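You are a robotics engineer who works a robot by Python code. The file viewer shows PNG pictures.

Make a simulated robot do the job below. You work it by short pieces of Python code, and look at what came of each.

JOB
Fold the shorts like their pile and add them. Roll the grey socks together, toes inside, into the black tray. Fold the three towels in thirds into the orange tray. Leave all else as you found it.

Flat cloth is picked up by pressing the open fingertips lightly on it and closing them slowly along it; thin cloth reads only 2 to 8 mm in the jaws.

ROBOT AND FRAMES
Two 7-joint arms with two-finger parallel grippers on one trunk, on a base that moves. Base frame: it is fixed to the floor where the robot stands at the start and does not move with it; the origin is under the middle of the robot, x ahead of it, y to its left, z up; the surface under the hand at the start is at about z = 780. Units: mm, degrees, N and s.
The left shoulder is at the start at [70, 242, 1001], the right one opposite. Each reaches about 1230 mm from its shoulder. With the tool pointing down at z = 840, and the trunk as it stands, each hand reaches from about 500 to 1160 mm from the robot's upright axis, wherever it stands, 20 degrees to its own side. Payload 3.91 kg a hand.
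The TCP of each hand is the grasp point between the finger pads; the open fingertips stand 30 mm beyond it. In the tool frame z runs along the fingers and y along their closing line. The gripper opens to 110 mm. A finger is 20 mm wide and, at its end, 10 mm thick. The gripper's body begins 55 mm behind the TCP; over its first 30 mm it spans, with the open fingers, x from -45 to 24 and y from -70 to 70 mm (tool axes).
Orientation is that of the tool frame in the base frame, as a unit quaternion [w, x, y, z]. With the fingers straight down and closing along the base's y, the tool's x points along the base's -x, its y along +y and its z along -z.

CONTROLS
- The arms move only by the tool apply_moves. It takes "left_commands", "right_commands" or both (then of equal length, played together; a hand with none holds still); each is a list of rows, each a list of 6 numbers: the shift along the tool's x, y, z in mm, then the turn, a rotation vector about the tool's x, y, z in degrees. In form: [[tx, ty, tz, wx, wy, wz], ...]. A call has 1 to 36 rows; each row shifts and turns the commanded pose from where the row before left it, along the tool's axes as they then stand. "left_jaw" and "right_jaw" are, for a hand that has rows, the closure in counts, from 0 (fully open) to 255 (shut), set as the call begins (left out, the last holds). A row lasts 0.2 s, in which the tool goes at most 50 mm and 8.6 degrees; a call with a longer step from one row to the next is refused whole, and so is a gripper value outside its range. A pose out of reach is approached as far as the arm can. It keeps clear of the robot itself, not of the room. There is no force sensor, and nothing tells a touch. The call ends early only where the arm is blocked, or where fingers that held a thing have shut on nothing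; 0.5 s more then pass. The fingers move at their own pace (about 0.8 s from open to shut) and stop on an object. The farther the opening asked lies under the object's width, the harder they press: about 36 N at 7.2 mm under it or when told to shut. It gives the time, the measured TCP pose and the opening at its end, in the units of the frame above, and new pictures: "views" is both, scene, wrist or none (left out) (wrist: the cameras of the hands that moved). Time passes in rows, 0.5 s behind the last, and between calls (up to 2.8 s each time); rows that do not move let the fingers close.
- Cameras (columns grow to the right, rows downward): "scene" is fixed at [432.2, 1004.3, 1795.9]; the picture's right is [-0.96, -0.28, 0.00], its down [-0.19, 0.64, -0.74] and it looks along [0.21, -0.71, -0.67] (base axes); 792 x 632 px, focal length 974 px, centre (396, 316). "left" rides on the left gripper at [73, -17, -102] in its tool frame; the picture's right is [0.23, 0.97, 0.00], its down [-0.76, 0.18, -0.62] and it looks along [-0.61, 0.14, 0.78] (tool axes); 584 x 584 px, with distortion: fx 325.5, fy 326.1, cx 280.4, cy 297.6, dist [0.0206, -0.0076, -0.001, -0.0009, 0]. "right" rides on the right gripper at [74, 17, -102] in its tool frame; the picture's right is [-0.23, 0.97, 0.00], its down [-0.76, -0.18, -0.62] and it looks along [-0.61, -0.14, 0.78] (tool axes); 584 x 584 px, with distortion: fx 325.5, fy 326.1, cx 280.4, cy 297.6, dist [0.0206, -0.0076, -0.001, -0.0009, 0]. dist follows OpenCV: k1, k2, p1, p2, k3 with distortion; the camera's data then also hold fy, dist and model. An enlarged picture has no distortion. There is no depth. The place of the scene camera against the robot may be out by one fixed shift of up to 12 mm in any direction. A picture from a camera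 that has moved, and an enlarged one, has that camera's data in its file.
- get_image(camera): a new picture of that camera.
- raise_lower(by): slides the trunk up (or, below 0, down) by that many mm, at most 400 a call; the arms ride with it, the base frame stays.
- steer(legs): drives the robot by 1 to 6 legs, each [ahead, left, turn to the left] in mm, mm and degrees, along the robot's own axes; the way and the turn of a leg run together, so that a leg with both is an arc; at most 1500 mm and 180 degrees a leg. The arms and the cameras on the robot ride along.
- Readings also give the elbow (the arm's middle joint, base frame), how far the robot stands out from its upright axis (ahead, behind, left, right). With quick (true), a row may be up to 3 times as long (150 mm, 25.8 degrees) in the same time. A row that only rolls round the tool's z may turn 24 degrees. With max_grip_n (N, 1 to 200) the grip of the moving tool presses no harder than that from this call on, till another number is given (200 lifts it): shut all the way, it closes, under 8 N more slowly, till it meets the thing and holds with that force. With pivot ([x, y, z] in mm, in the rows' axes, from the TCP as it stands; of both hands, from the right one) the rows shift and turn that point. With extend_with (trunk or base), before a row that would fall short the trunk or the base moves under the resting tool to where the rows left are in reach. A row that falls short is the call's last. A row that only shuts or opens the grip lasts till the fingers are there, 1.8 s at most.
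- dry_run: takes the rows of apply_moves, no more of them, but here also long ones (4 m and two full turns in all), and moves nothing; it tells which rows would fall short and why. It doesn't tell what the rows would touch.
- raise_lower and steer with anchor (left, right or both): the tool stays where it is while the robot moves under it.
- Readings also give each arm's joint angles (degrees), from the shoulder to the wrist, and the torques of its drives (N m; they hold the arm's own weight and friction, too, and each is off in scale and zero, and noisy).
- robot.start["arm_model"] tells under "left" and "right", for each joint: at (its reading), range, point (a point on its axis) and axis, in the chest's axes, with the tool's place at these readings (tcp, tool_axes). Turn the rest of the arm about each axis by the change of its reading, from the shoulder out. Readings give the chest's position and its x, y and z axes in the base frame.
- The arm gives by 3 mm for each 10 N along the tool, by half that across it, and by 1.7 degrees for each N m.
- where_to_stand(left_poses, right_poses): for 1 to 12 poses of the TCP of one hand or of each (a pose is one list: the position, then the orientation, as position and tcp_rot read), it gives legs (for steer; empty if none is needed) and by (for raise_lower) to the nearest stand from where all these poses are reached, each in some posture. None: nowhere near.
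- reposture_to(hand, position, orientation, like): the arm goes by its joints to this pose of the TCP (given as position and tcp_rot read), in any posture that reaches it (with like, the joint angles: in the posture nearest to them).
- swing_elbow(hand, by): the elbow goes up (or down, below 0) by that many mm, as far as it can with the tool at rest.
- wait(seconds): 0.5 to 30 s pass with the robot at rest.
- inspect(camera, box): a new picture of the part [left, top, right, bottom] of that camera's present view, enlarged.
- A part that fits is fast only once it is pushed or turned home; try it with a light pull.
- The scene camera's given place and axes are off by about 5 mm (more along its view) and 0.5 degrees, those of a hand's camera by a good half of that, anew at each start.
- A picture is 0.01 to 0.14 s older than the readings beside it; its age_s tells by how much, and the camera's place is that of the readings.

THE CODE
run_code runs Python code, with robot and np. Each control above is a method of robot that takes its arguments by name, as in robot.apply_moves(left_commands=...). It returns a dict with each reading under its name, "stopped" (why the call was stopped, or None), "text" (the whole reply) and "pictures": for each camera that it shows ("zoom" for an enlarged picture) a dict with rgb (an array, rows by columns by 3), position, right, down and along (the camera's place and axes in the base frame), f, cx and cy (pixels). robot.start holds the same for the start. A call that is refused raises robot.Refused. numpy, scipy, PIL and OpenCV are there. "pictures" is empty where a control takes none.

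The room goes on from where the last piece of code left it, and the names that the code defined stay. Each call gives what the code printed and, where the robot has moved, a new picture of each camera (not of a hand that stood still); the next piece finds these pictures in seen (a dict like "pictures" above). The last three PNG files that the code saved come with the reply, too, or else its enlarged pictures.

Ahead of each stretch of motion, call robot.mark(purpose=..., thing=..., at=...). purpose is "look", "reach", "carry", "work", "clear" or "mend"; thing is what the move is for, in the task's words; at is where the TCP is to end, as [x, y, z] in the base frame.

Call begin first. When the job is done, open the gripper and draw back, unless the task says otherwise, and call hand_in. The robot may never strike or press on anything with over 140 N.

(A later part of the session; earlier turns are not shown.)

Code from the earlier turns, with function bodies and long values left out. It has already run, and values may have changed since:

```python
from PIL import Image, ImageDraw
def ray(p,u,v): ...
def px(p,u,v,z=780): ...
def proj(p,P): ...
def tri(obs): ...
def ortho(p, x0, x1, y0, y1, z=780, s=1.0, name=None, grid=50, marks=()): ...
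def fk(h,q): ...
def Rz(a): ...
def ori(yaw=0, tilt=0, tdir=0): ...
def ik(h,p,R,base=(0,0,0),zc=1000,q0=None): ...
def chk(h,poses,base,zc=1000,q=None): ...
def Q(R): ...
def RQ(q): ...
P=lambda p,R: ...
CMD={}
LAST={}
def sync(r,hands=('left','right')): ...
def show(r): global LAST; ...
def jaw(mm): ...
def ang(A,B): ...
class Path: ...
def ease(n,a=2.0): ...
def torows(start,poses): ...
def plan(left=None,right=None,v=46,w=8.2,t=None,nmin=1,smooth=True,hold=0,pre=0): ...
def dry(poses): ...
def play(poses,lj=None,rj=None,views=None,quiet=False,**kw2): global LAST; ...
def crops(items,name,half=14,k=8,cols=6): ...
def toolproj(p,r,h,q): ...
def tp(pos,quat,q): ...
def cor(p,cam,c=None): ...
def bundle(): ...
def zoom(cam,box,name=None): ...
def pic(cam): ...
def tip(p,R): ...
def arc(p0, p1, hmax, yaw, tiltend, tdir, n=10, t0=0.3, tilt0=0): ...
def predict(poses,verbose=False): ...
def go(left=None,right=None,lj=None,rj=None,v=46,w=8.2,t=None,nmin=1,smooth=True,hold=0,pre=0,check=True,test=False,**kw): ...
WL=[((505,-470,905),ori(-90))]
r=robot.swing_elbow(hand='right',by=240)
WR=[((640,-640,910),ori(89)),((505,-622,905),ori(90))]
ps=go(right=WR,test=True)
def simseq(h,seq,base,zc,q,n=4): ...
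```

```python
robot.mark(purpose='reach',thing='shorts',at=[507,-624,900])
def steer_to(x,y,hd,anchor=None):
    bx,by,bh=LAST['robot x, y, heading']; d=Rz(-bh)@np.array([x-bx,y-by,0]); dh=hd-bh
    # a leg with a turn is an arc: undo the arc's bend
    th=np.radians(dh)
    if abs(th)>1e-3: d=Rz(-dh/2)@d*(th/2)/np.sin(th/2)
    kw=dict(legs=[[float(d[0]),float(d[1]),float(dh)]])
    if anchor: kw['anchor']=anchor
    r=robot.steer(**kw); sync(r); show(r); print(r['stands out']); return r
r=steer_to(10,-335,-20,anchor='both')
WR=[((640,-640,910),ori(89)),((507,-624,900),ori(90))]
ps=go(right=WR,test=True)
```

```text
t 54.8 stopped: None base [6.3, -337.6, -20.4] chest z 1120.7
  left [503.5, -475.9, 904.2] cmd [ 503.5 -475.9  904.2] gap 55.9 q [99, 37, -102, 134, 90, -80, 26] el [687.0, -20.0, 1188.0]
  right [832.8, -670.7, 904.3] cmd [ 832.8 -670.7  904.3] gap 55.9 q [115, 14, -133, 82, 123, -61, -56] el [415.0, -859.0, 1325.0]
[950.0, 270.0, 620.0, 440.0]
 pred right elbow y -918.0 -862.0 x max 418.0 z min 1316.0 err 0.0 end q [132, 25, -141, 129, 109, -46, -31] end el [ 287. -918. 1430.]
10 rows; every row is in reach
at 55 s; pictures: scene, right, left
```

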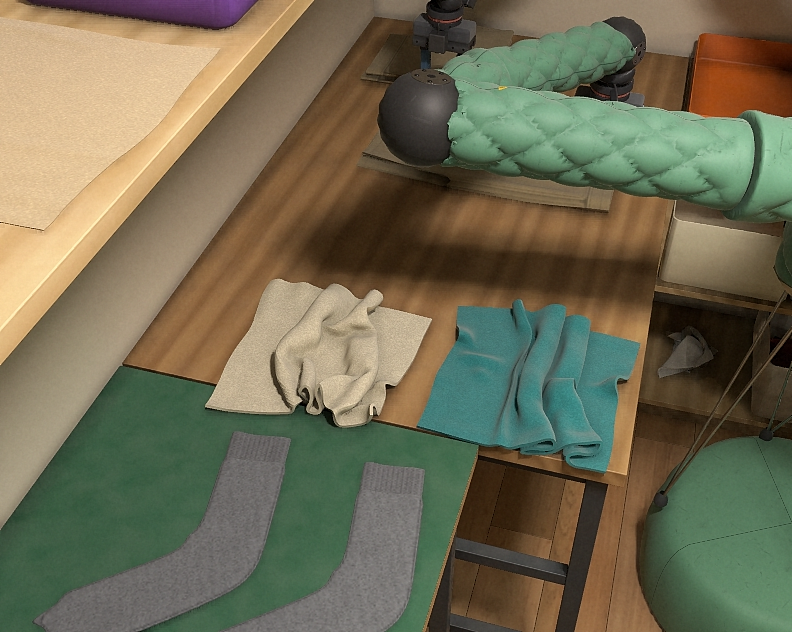

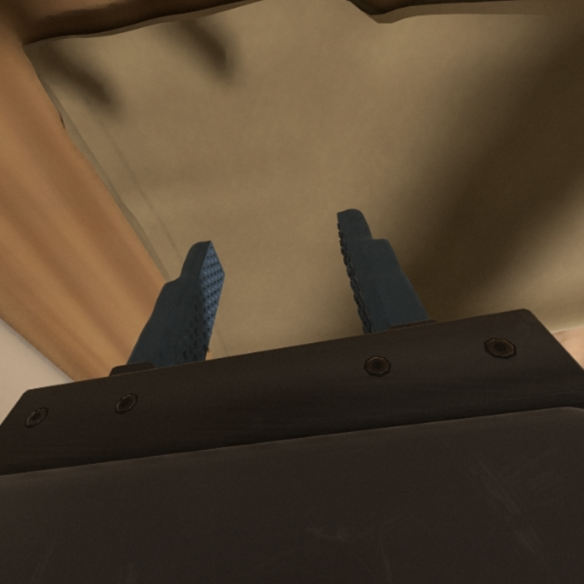

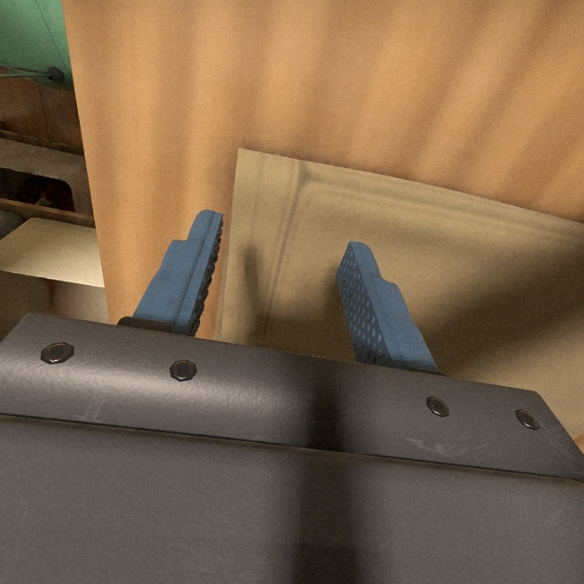

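```python
r0=pic('right')
r=play(ps)
l=pic('left'); rr=pic('right')
A=ortho(l,430,650,-600,-400,z=787,s=3,grid=25); B=ortho(rr,430,650,-740,-540,z=787,s=3,grid=25)
Image.fromarray(np.hstack([A,B])).save('o2.png')
ortho(r0,640,1000,-820,-460,z=787,s=2,name='o1.png');
```

```text
t 57.3 stopped: None base [6.4, -337.7, -20.4] chest z 1121.2
  left [503.3, -476.9, 904.0] cmd [ 503.5 -475.9  904.2] gap 55.9 q [99, 37, -102, 134, 90, -80, 26] el [687.0, -20.0, 1187.0]
  right [505.6, -623.8, 899.6] cmd [ 507. -624.  900.] gap 55.9 q [120, 35, -126, 130, 97, -61, -25] el [274.0, -1002.0, 1331.0]
at 57 s; pictures: scene, right, o2.png, o1.png
```

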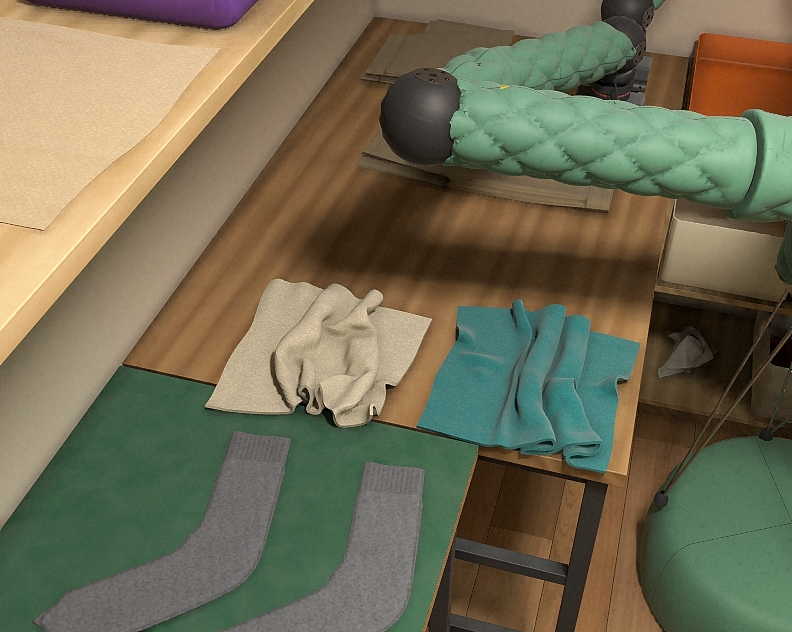

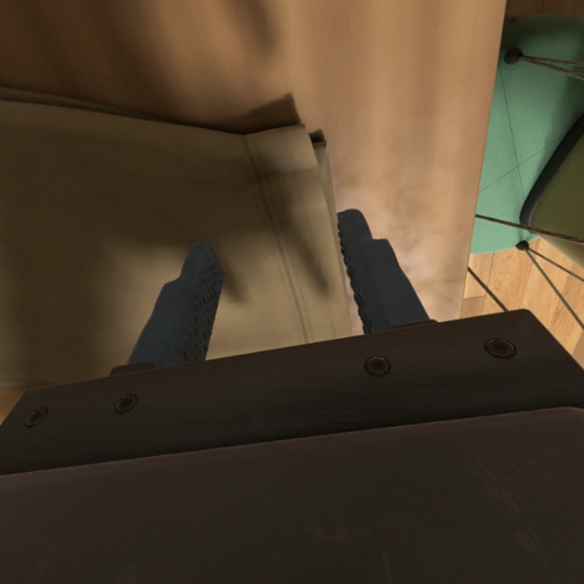

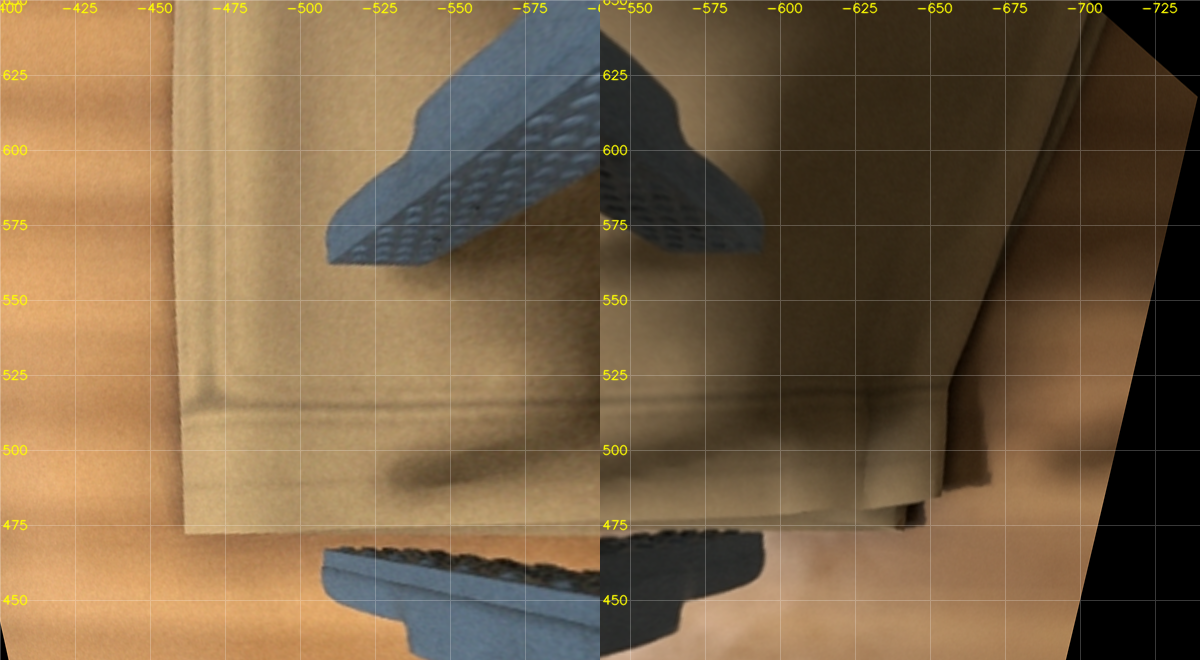

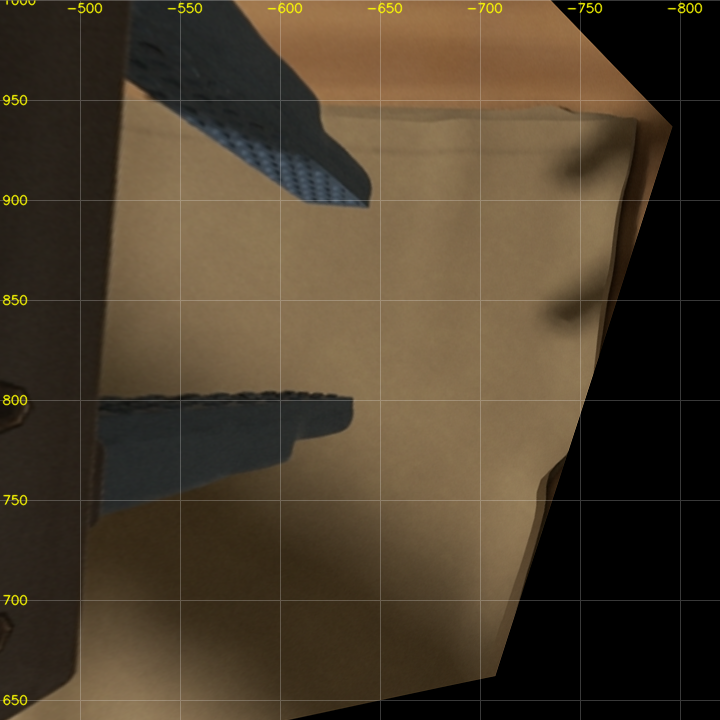

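```python
r=steer_to(68,-258,-29,anchor='both')
l=pic('left'); rr=pic('right')
A=ortho(l,430,650,-600,-400,z=787,s=3,grid=25); B=ortho(rr,430,650,-740,-540,z=787,s=3,grid=25)
Image.fromarray(np.hstack([A,B])).save('o2.png')
```

```text
t 60.0 stopped: None base [73.2, -259.6, -29.4] chest z 1121.1
  left [502.7, -477.2, 904.0] cmd [ 502.7 -477.2  904. ] gap 55.9 q [99, 33, -102, 136, 90, -80, 40] el [791.0, -77.0, 1186.0]
  right [505.7, -624.9, 899.9] cmd [ 505.7 -624.9  899.9] gap 55.9 q [120, 37, -126, 132, 97, -62, -34] el [215.0, -966.0, 1324.0]
[630.0, 270.0, 590.0, 640.0]
at 60 s; pictures: scene, o2.png
```

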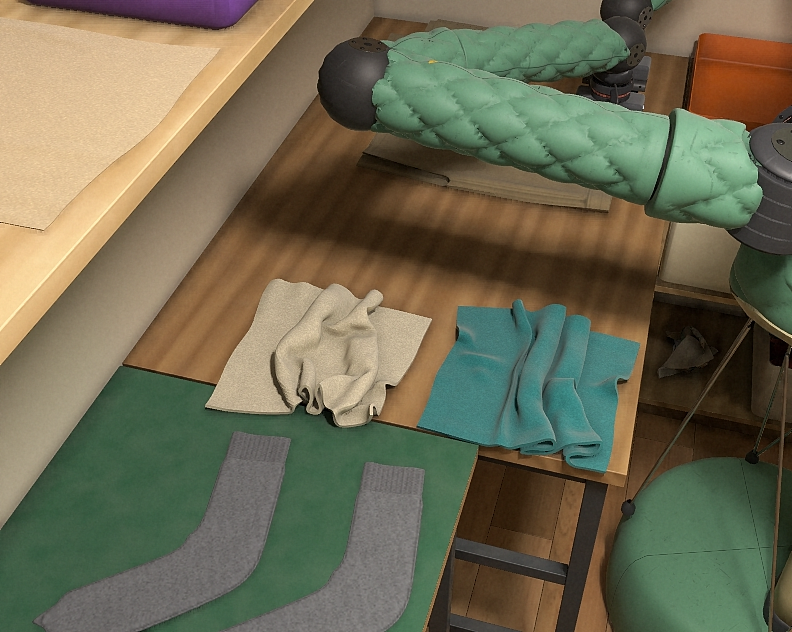

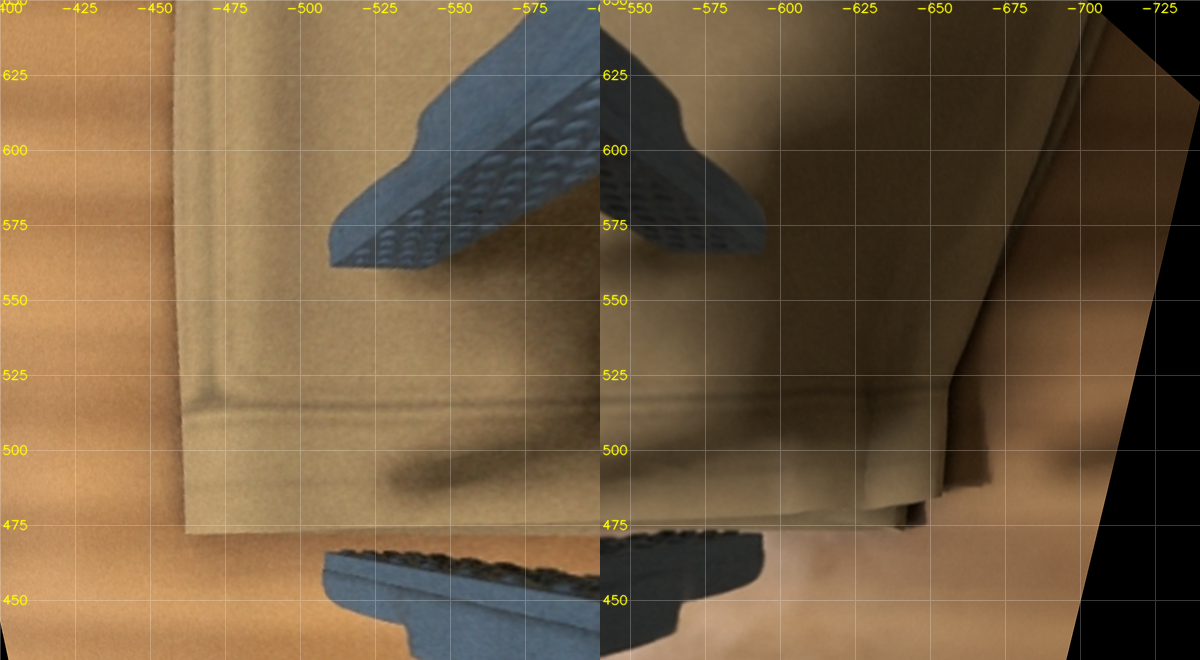

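```python
robot.mark(purpose='reach',thing='shorts',at=[515,-625,813])
r=go(left=[((511,-481,850),ori(-90)),((511,-481,822),ori(-90)),((511,-481,812),ori(-90))],right=[((515,-625,850),ori(90)),((515,-625,822),ori(90)),((515,-625,812),ori(90))],t=[0,.35,.65,1],v=32)
r=go(left=[((515,-481,812),ori(-90))],right=[((519,-625,812),ori(90))],lj=0,rj=0,nmin=3,hold=3,max_grip_n=30,check=False)
a=zoom('left',[200,130,380,310]); b=zoom('right',[190,130,370,310])
Image.fromarray(np.hstack([a['rgb'],b['rgb']])).save('z.png')
```

```text
pred left elbow y -92.0 -83.0 x max 802.0 z min 1123.0 err 0.0 end q [92, 33, -108, 134, 80, -77, 41] end el [ 802.  -92. 1123.]
 pred right elbow y -970.0 -968.0 x max 265.0 z min 1268.0 err 0.0 end q [112, 34, -130, 129, 89, -58, -31] end el [ 265. -968. 1268.]
t 61.6 stopped: None base [73.1, -259.7, -29.4] chest z 1122.9
  left [510.9, -481.2, 814.4] cmd [ 511. -481.  812.] gap 55.9 q [92, 32, -108, 133, 79, -77, 41] el [795.0, -88.0, 1131.0]
  right [514.7, -625.5, 815.1] cmd [ 515. -625.  812.] gap 55.9 q [110, 36, -127, 129, 87, -61, -31] el [252.0, -974.0, 1254.0]
t 64.9 stopped: None base [73.1, -259.7, -29.4] chest z 1122.6
  left [514.5, -481.7, 816.2] cmd [ 515. -481.  812.] gap 8.7 q [92, 33, -107, 133, 80, -76, 40] el [795.0, -83.0, 1130.0]
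  right [518.3, -624.4, 815.4] cmd [ 519. -625.  812.] gap 12.9 q [109, 36, -126, 128, 87, -61, -31] el [252.0, -974.0, 1252.0]
at 65 s; pictures: scene, right, left, z.png
```

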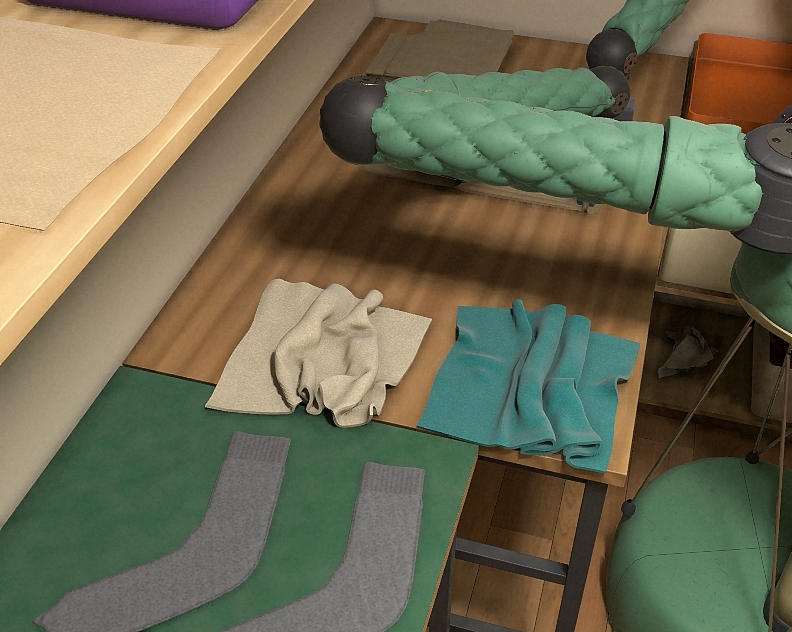

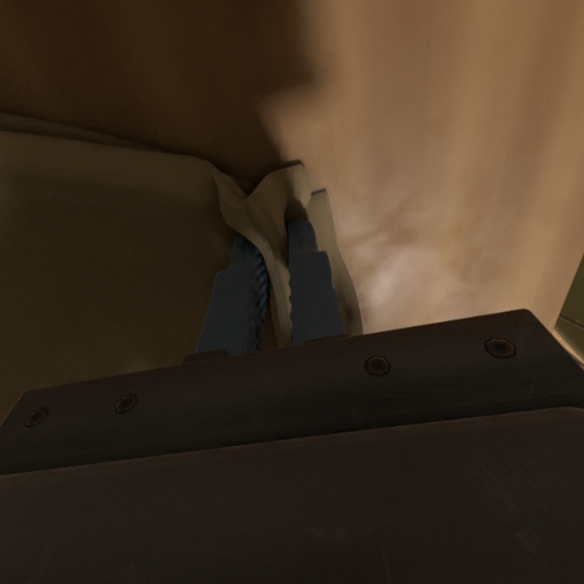

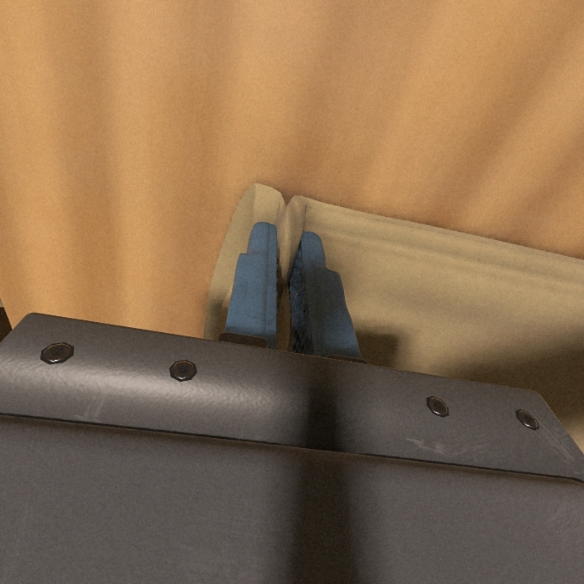

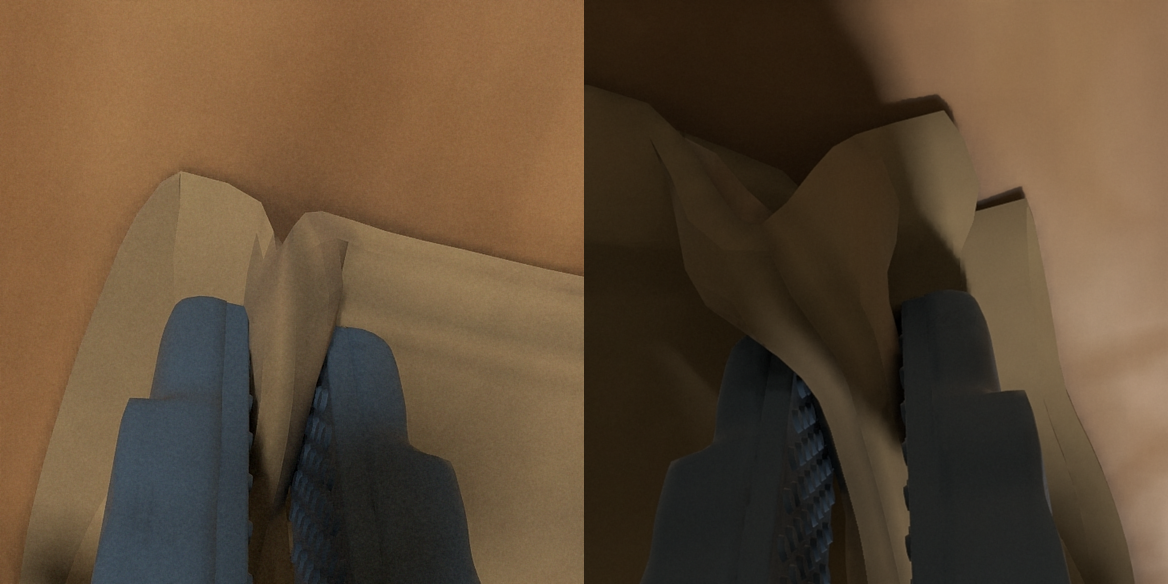

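```python
def sup(xs,xc,xe,z0,z1,H,e=1.3,n=6):
    # (x,z) points of a blunted triangle: start xs, apex over xc, end xe
    pts=[]
    for k in range(1,n+1):
        th=np.pi/2*k/n; c,s=np.cos(th),np.sin(th); m=(abs(c)**e+abs(s)**e)**(-1/e)
        pts.append((xc+(xs-xc)*c*m,z0+H*s*m))
    for k in range(1,n+1):
        th=np.pi/2*(1-k/n); c,s=np.cos(th),np.sin(th); m=(abs(c)**e+abs(s)**e)**(-1/e)
        pts.append((xc+(xe-xc)*c*m,z1+(z0+H-z1)*s*m))
    return pts
XZ=sup(517,727,938,785,803,192)
print(np.round(XZ))
robot.mark(purpose='work',thing='shorts',at=[935,-625,833])
WL=[tip((x-2,-481,z),ori(-90)) for x,z in XZ[:2]]; WR=[tip((x+2,-625,z),ori(90)) for x,z in XZ[:2]]
r=go(left=WL,right=WR,v=26)
a=zoom('scene',[440,100,680,250],'z1.png')
```

```text
[[542. 830.]
 [572. 867.]
 [604. 898.]
 [638. 926.]
 [677. 954.]
 [727. 977.]
 [777. 956.]
 [817. 931.]
 [851. 905.]
 [882. 877.]
 [913. 844.]
 [938. 803.]]
 pred left elbow y -87.0 -43.0 x max 802.0 z min 1126.0 err 0.0 end q [98, 38, -103, 131, 91, -80, 32] end el [ 797.  -43. 1173.]
 pred right elbow y -978.0 -963.0 x max 263.0 z min 1247.0 err 0.0 end q [114, 34, -121, 123, 99, -66, -38] end el [ 263. -963. 1285.]
t 67.2 stopped: None base [73.1, -259.7, -29.4] chest z 1122.9
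  left [571.2, -480.5, 896.5] cmd [ 570.4 -481.   896.6] gap 8.5 q [98, 38, -103, 131, 89, -80, 32] el [790.0, -37.0, 1180.0]
  right [574.7, -625.3, 895.9] cmd [ 574.4 -625.   896.6] gap 12.7 q [114, 34, -121, 123, 98, -66, -38] el [256.0, -960.0, 1292.0]
at 67 s; pictures: scene, right, left, z1.png
```

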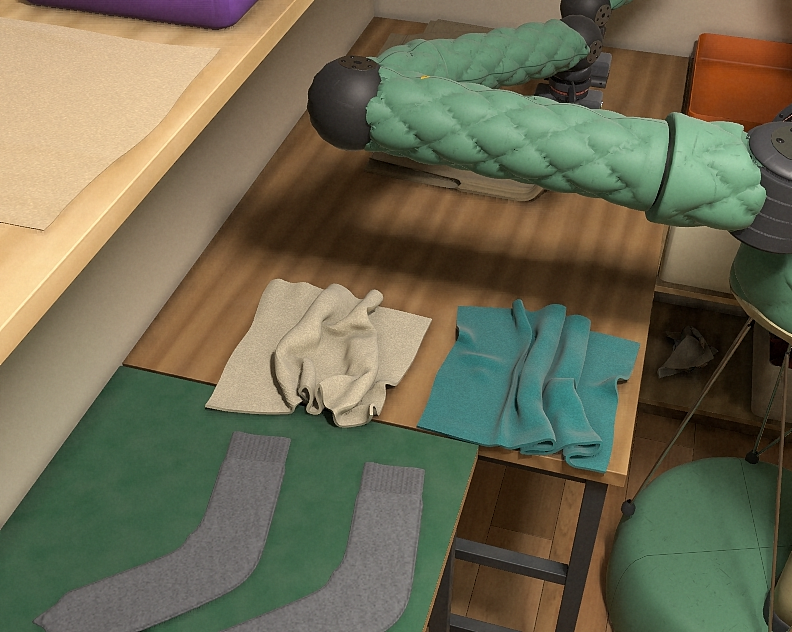

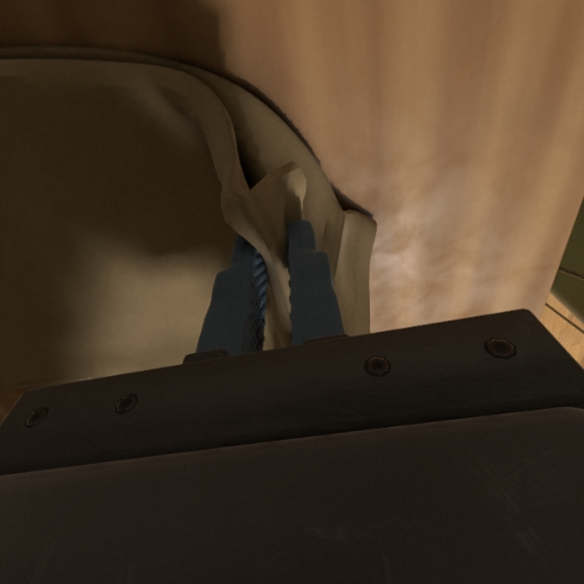

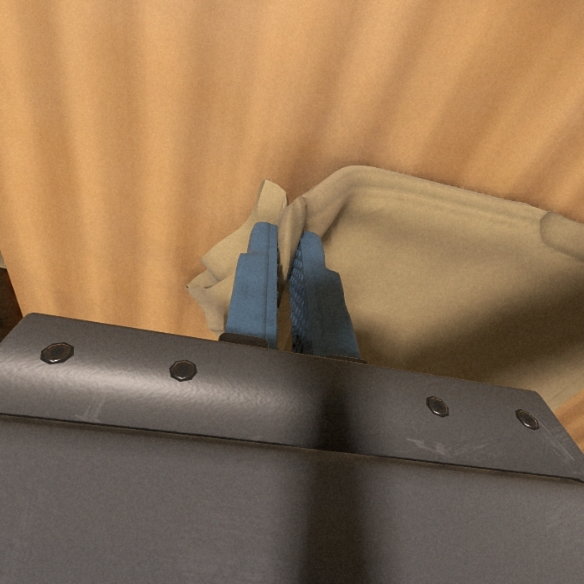

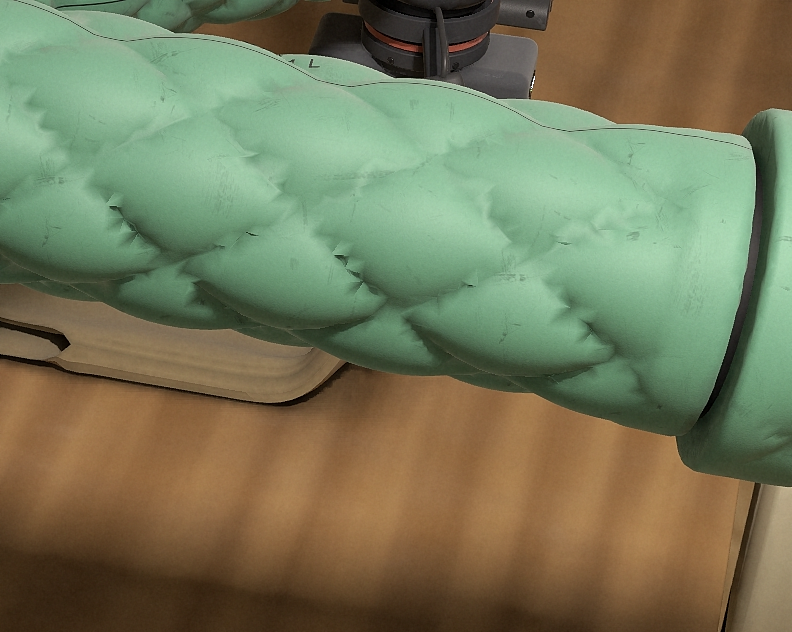

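```python
def bright(im,g=1.8):
    return np.clip((im/255.)**(1/g)*255*1.05,0,255).astype(np.uint8)
a=zoom('left',[160,130,400,370]); b=zoom('right',[150,40,450,340])
Image.fromarray(np.hstack([a['rgb'],bright(b['rgb'])])).save('z.png')
rr=pic('right')
for z in(783,800,820,840): print(z,px(rr,376,220,z).round())
l=pic('left')
for z in(783,800,820,840,860): print(z,px(l,187,286,z).round(),px(l,201,258,z).round())
```

```text
783 [ 515. -583.  783.]
800 [ 518. -592.  800.]
820 [ 522. -603.  820.]
840 [ 526. -614.  840.]
783 [ 515. -581.  783.] [ 524. -552.  783.]
800 [ 518. -567.  800.] [ 526. -540.  800.]
820 [ 522. -551.  820.] [ 529. -527.  820.]
840 [ 525. -535.  840.] [ 532. -513.  840.]
860 [ 529. -519.  860.] [ 534. -500.  860.]
at 67 s; pictures: z.png
```

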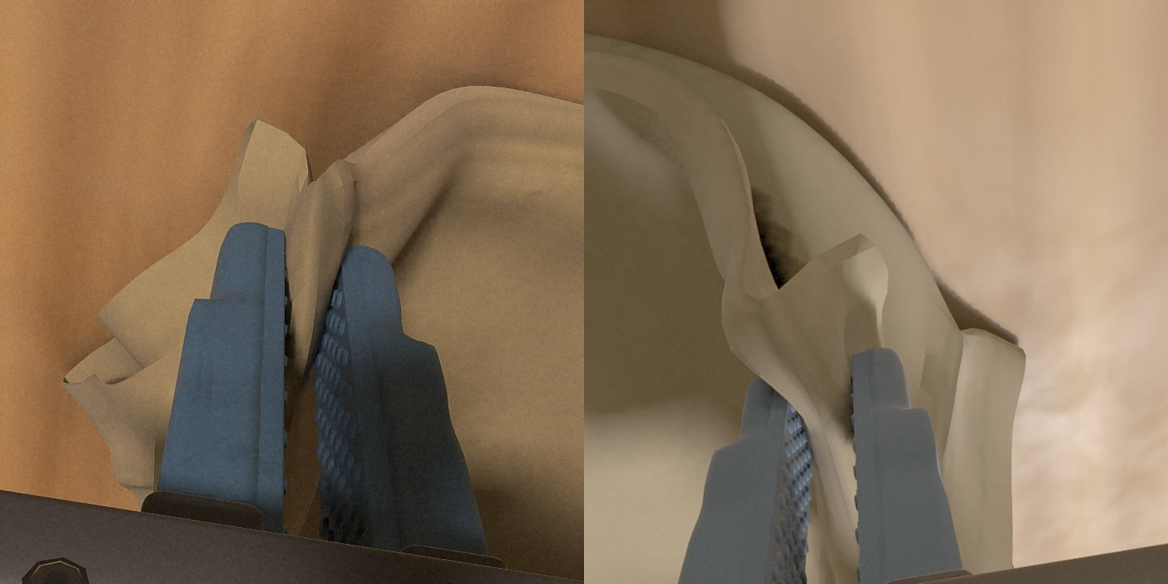

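```python
robot.mark(purpose='mend',thing='shorts',at=[512,-625,818])
WL=[tip((535,-480,828),ori(-90)),tip((508,-479,789),ori(-90))]; WR=[tip((539,-626,828),ori(90)),tip((512,-626,790),ori(90))]
r=go(left=WL,right=WR,v=28,quiet=True)
r=go(right=[((505,-626,822),ori(90)),((495,-624,875),ori(90))],rj=50,pre=1,v=24)
b=zoom('right',[130,20,450,340]); Image.fromarray(bright(b['rgb'])).save('z.png')
```

```text
pred left elbow y -91.0 -46.0 x max 802.0 z min 1126.0 err 0.0 end q [92, 33, -107, 134, 81, -77, 42] end el [ 802.  -91. 1126.]
 pred right elbow y -982.0 -965.0 x max 262.0 z min 1246.0 err 0.0 end q [110, 37, -126, 129, 88, -62, -31] end el [ 251. -982. 1246.]
 pred right elbow y -985.0 -981.0 x max 252.0 z min 1249.0 err 0.0 end q [115, 39, -124, 132, 93, -64, -32] end el [ 222. -984. 1280.]
t 71.3 stopped: None base [73.1, -259.7, -29.4] chest z 1120.1
  left [508.3, -479.2, 819.4] cmd [ 508. -479.  819.] gap 8.5 q [93, 32, -108, 134, 80, -77, 42] el [795.0, -87.0, 1134.0]
  right [494.6, -625.1, 874.3] cmd [ 495. -624.  875.] gap 49.7 q [115, 39, -125, 133, 92, -64, -32] el [215.0, -979.0, 1289.0]
at 71 s; pictures: scene, right, left, z.png
```

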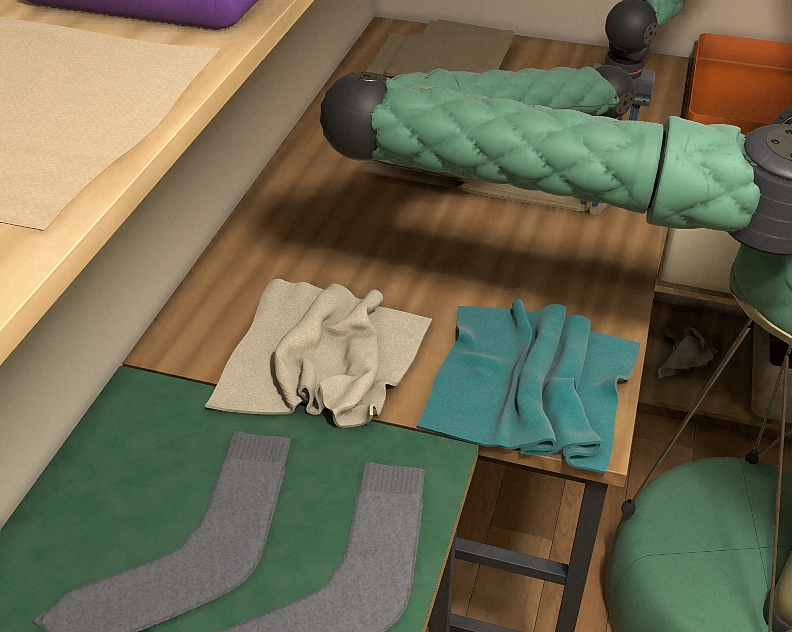

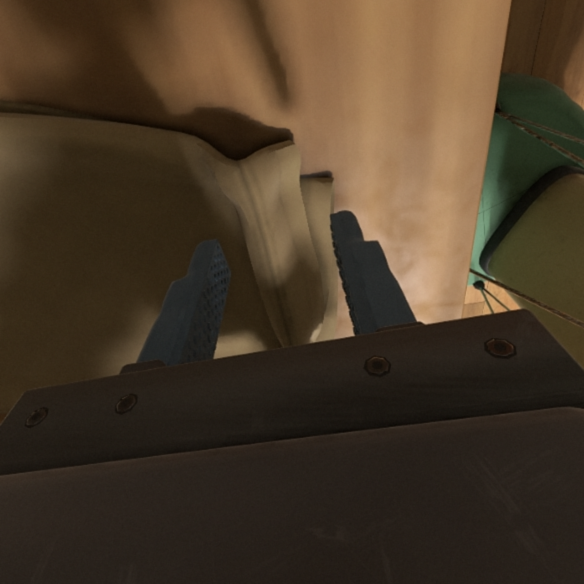

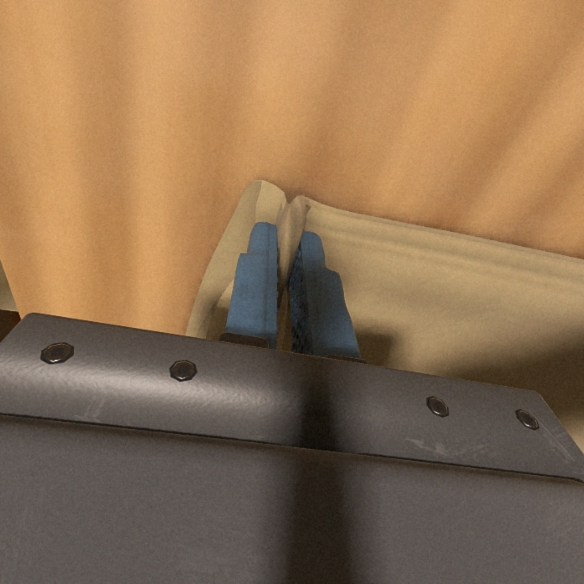

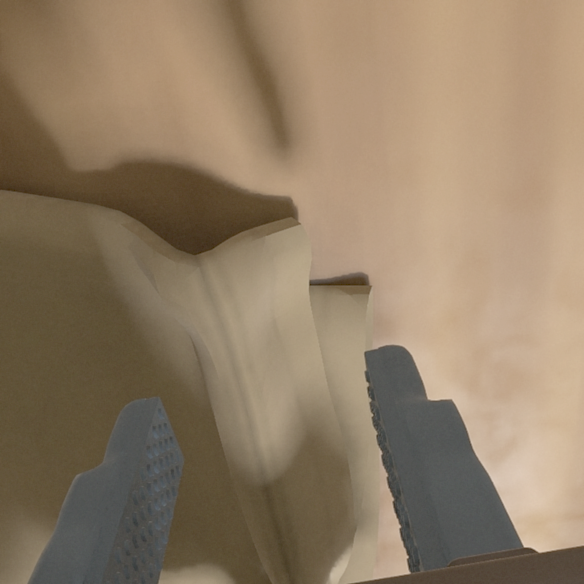

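```python
rr=pic('right')
im=ortho(rr,420,620,-720,-520,z=783,s=4,grid=25); Image.fromarray(bright(im)).save('o1.png')
```

```text
at 71 s; pictures: o1.png
```

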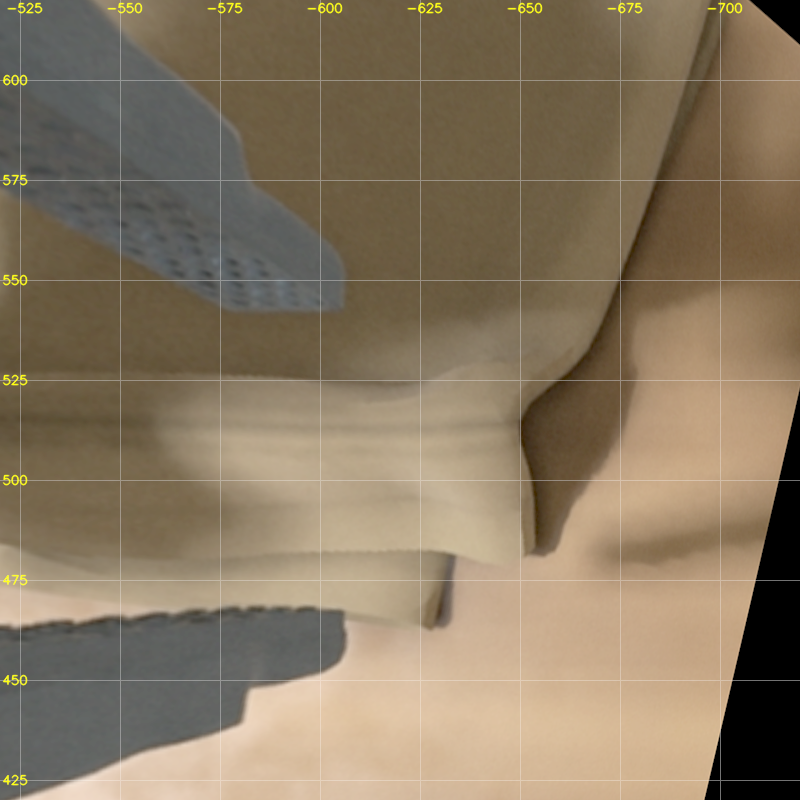

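```python
robot.mark(purpose='mend',thing='shorts',at=[518,-609,812])
r=go(right=[tip((496,-609,815),ori(90,3.5,0)),tip((496,-609,791),ori(90,3.5,0)),tip((496,-609,780.3),ori(90,3.5,0))],rj=76,t=[0,.35,.65,1],v=20)
b0=zoom('right',[150,100,450,340])
r=go(right=[tip((520,-609,780.3),ori(90,10,0))],rj=0,nmin=3,hold=2,check=False,max_grip_n=30)
b=zoom('right',[190,130,370,310]); Image.fromarray(bright(b['rgb'])).save('z.png');Image.fromarray(bright(b0['rgb'])).save('z0.png')
```

```text
pred right elbow y -982.0 -981.0 x max 253.0 z min 1244.0 err 0.0 end q [110, 36, -127, 133, 82, -60, -25] end el [ 253. -981. 1244.]
t 72.8 stopped: None base [73.1, -259.7, -29.4] chest z 1121.8
  left [508.0, -479.1, 819.8] cmd [ 508. -479.  819.] gap 8.5 q [93, 32, -108, 134, 79, -77, 42] el [795.0, -87.0, 1134.0]
  right [493.8, -609.5, 812.7] cmd [ 494.2 -609.   810.2] gap 75.7 q [110, 36, -128, 133, 81, -60, -25] el [248.0, -976.0, 1254.0]
t 75.1 stopped: None base [73.2, -259.7, -29.4] chest z 1121.5
  left [508.1, -479.2, 819.8] cmd [ 508. -479.  819.] gap 8.5 q [93, 32, -108, 134, 80, -77, 42] el [795.0, -87.0, 1134.0]
  right [514.4, -609.8, 812.4] cmd [ 514.8 -609.   809.8] gap 10.8 q [109, 37, -127, 133, 73, -58, -21] el [245.0, -979.0, 1246.0]
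at 75 s; pictures: scene, right, z.png, z0.png
```

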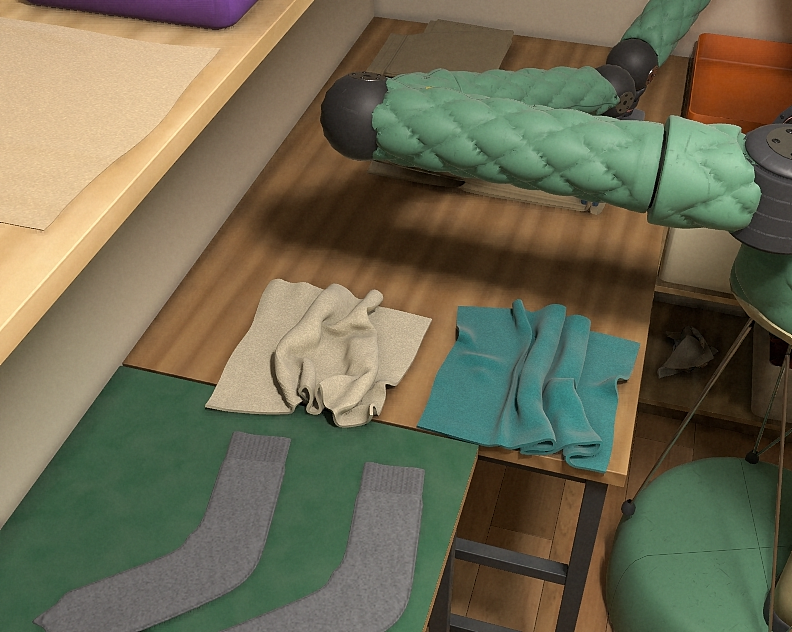

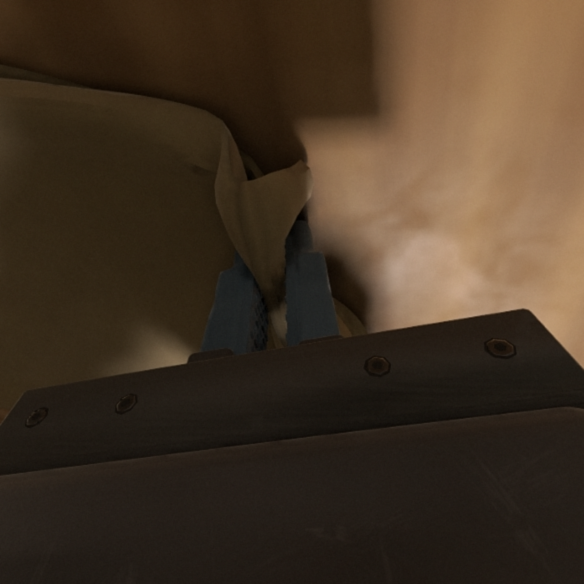

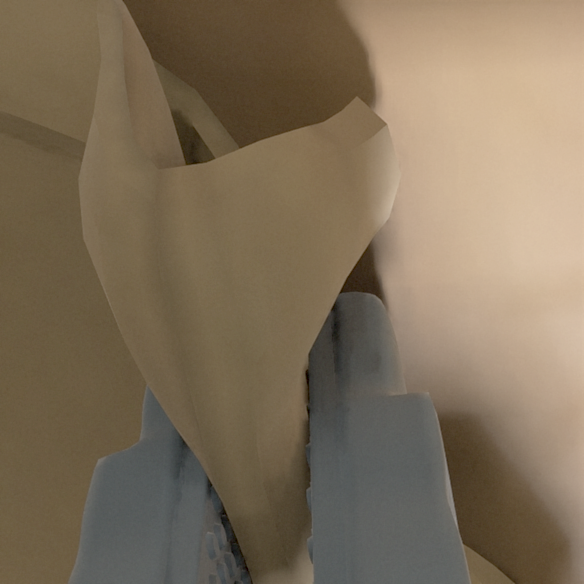

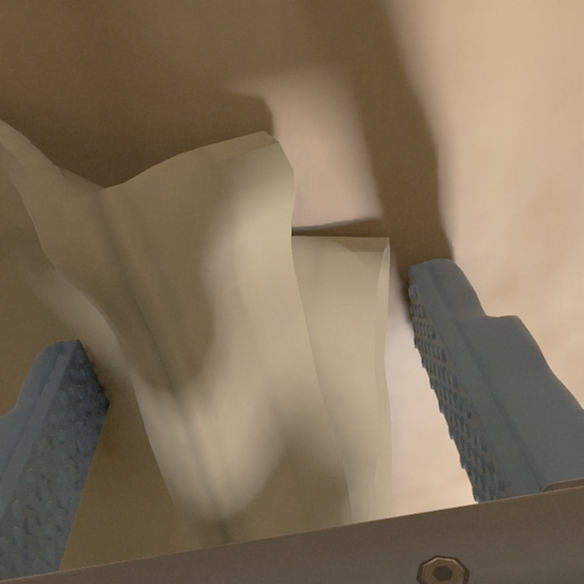

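```python
robot.mark(purpose='work',thing='shorts',at=[935,-612,833])
XZ=sup(515,724,935,785,803,190)
WL=[tip((x-4,-480,z),ori(-90,min(5,2*k+2),0)) for k,(x,z) in enumerate(XZ[:4])]; WR=[tip((x+4,-611,z),ori(90,max(5,9-2*k),0)) for k,(x,z) in enumerate(XZ[:4])]
r=go(left=WL,right=WR,v=30)
b=zoom('right',[130,0,470,340]); Image.fromarray(bright(b['rgb'])).save('z.png')
```

```text
pred left elbow y -90.0 -16.0 x max 802.0 z min 1132.0 err 0.0 end q [103, 40, -101, 127, 93, -84, 26] end el [ 789.  -16. 1210.]
 pred right elbow y -983.0 -943.0 x max 282.0 z min 1242.0 err 0.0 end q [116, 31, -116, 117, 101, -67, -40] end el [ 282. -943. 1307.]
t 77.7 stopped: None base [73.1, -259.7, -29.4] chest z 1120.4
  left [629.6, -479.7, 954.6] cmd [ 628.6 -480.   954.7] gap 8.5 q [104, 40, -102, 128, 92, -83, 26] el [781.0, -11.0, 1219.0]
  right [636.9, -611.2, 954.4] cmd [ 636.6 -611.   954.7] gap 9.2 q [117, 31, -117, 118, 100, -66, -39] el [275.0, -936.0, 1321.0]
at 78 s; pictures: scene, right, left, z.png
```

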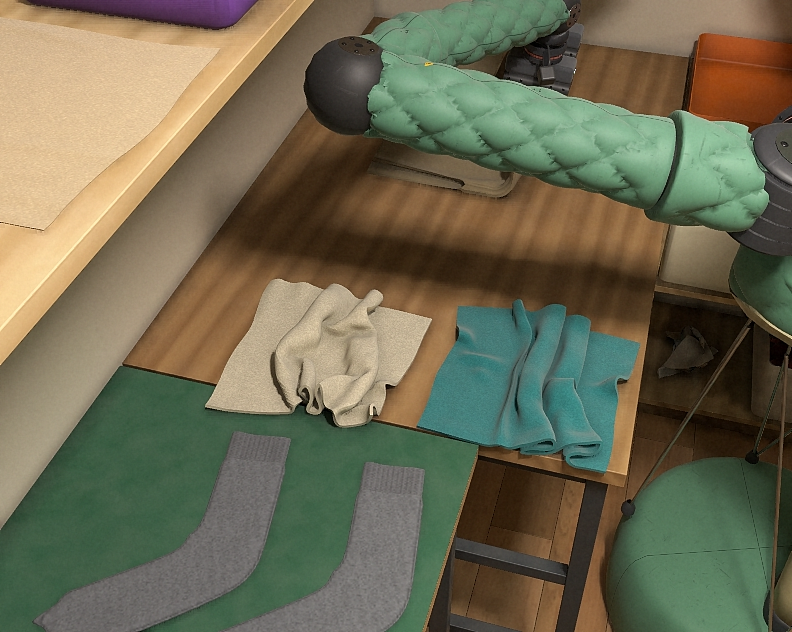

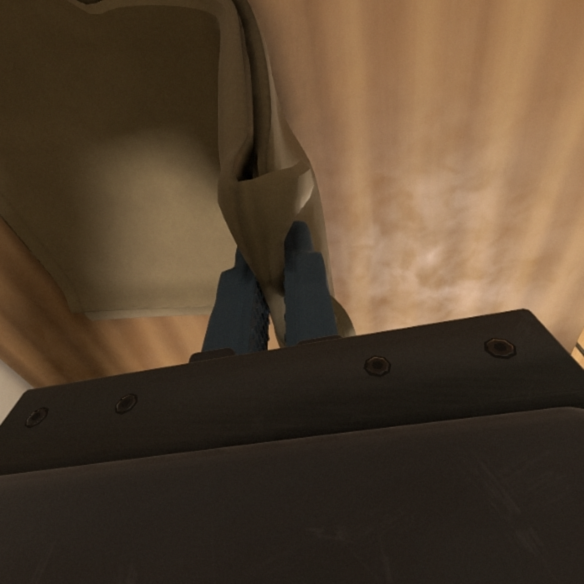

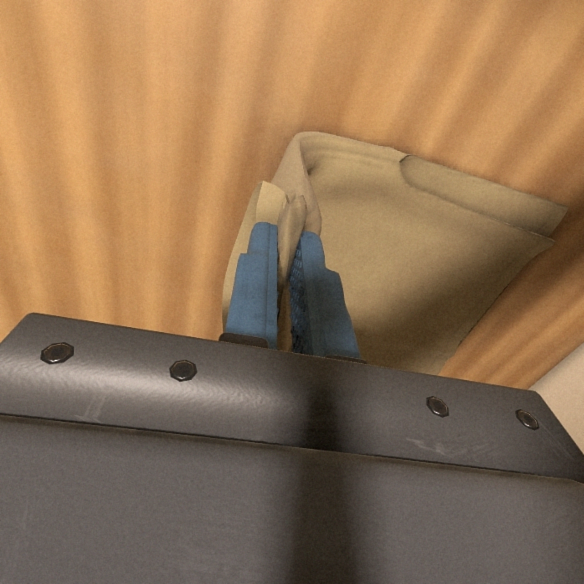

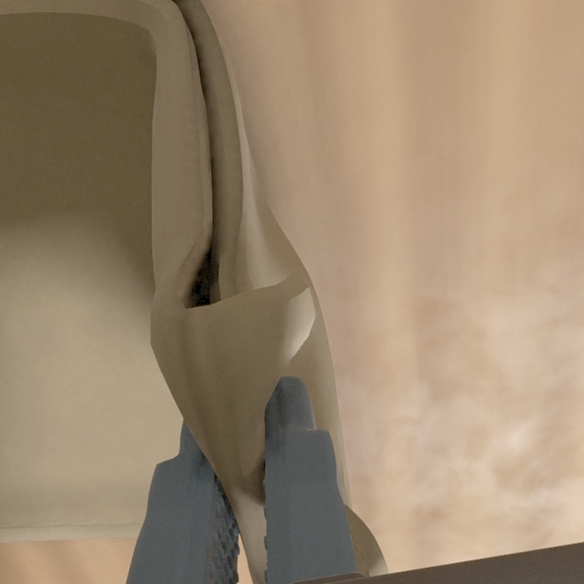

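```python
l=pic('left'); rr=pic('right')
print('crotch',px(l,402,160,786).round(),'hem bot',px(l,568,208,782).round(),'hem top',px(l,555,241,788).round(),'R view inner hem',px(rr,82,313,786).round())
XZ=sup(515,716,925,785,806,190)
tl=np.linspace(5,14,8)
WL=[tip((x-4,-480,z),ori(-90,t_,0)) for t_,(x,z) in zip(tl,XZ[4:])]; WR=[tip((x+4,-611,z),ori(90,t_,0)) for t_,(x,z) in zip(tl,XZ[4:])]
ps=go(left=WL,right=WR,v=32,test=True)
```

```text
crotch [ 741. -461.  786.] hem bot [ 924. -470.  782.] hem top [ 932. -501.  788.] R view inner hem [ 926. -484.  786.]
 pred left elbow y -14.0 17.0 x max 794.0 z min 1145.0 err 0.0 end q [96, 42, -108, 100, 78, -75, -1] end el [ 7.940e+02 -1.000e+00  1.145e+03]
 pred right elbow y -938.0 -825.0 x max 456.0 z min 1188.0 err 0.0 end q [100, 10, -117, 76, 98, -57, -55] end el [ 456. -825. 1188.]
14 rows; every row is in reach
at 78 s; pictures: scene
```

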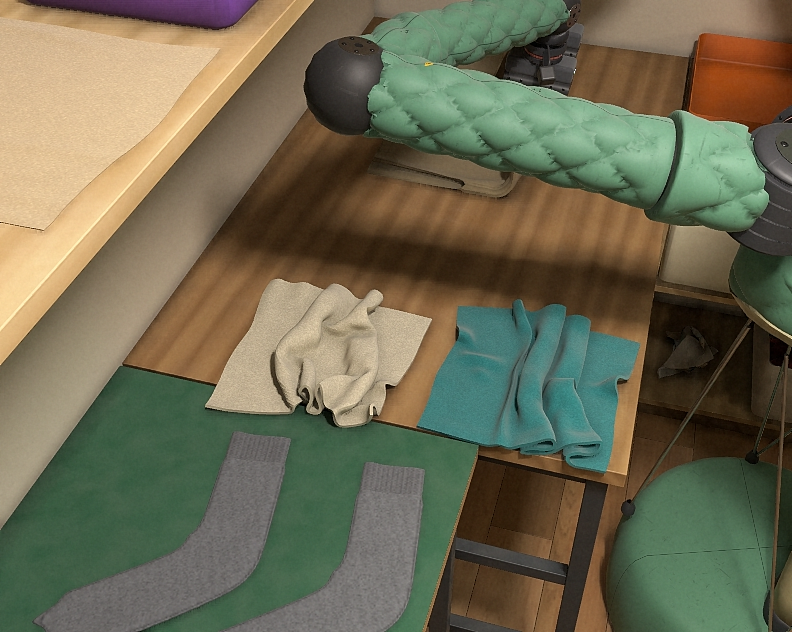

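```python
r=play(ps)
a=zoom('scene',[330,50,570,230],'z1.png')
```

```text
t 81.7 stopped: None base [73.1, -259.7, -29.4] chest z 1121.8
  left [914.5, -479.1, 835.3] cmd [ 913.7 -480.   835.1] gap 8.3 q [96, 42, -108, 100, 77, -74, 0] el [787.0, 5.0, 1155.0]
  right [922.1, -610.6, 835.0] cmd [ 921.7 -611.   835.1] gap 9.2 q [100, 11, -116, 77, 97, -57, -54] el [447.0, -823.0, 1201.0]
at 82 s; pictures: scene, right, left, z1.png
```

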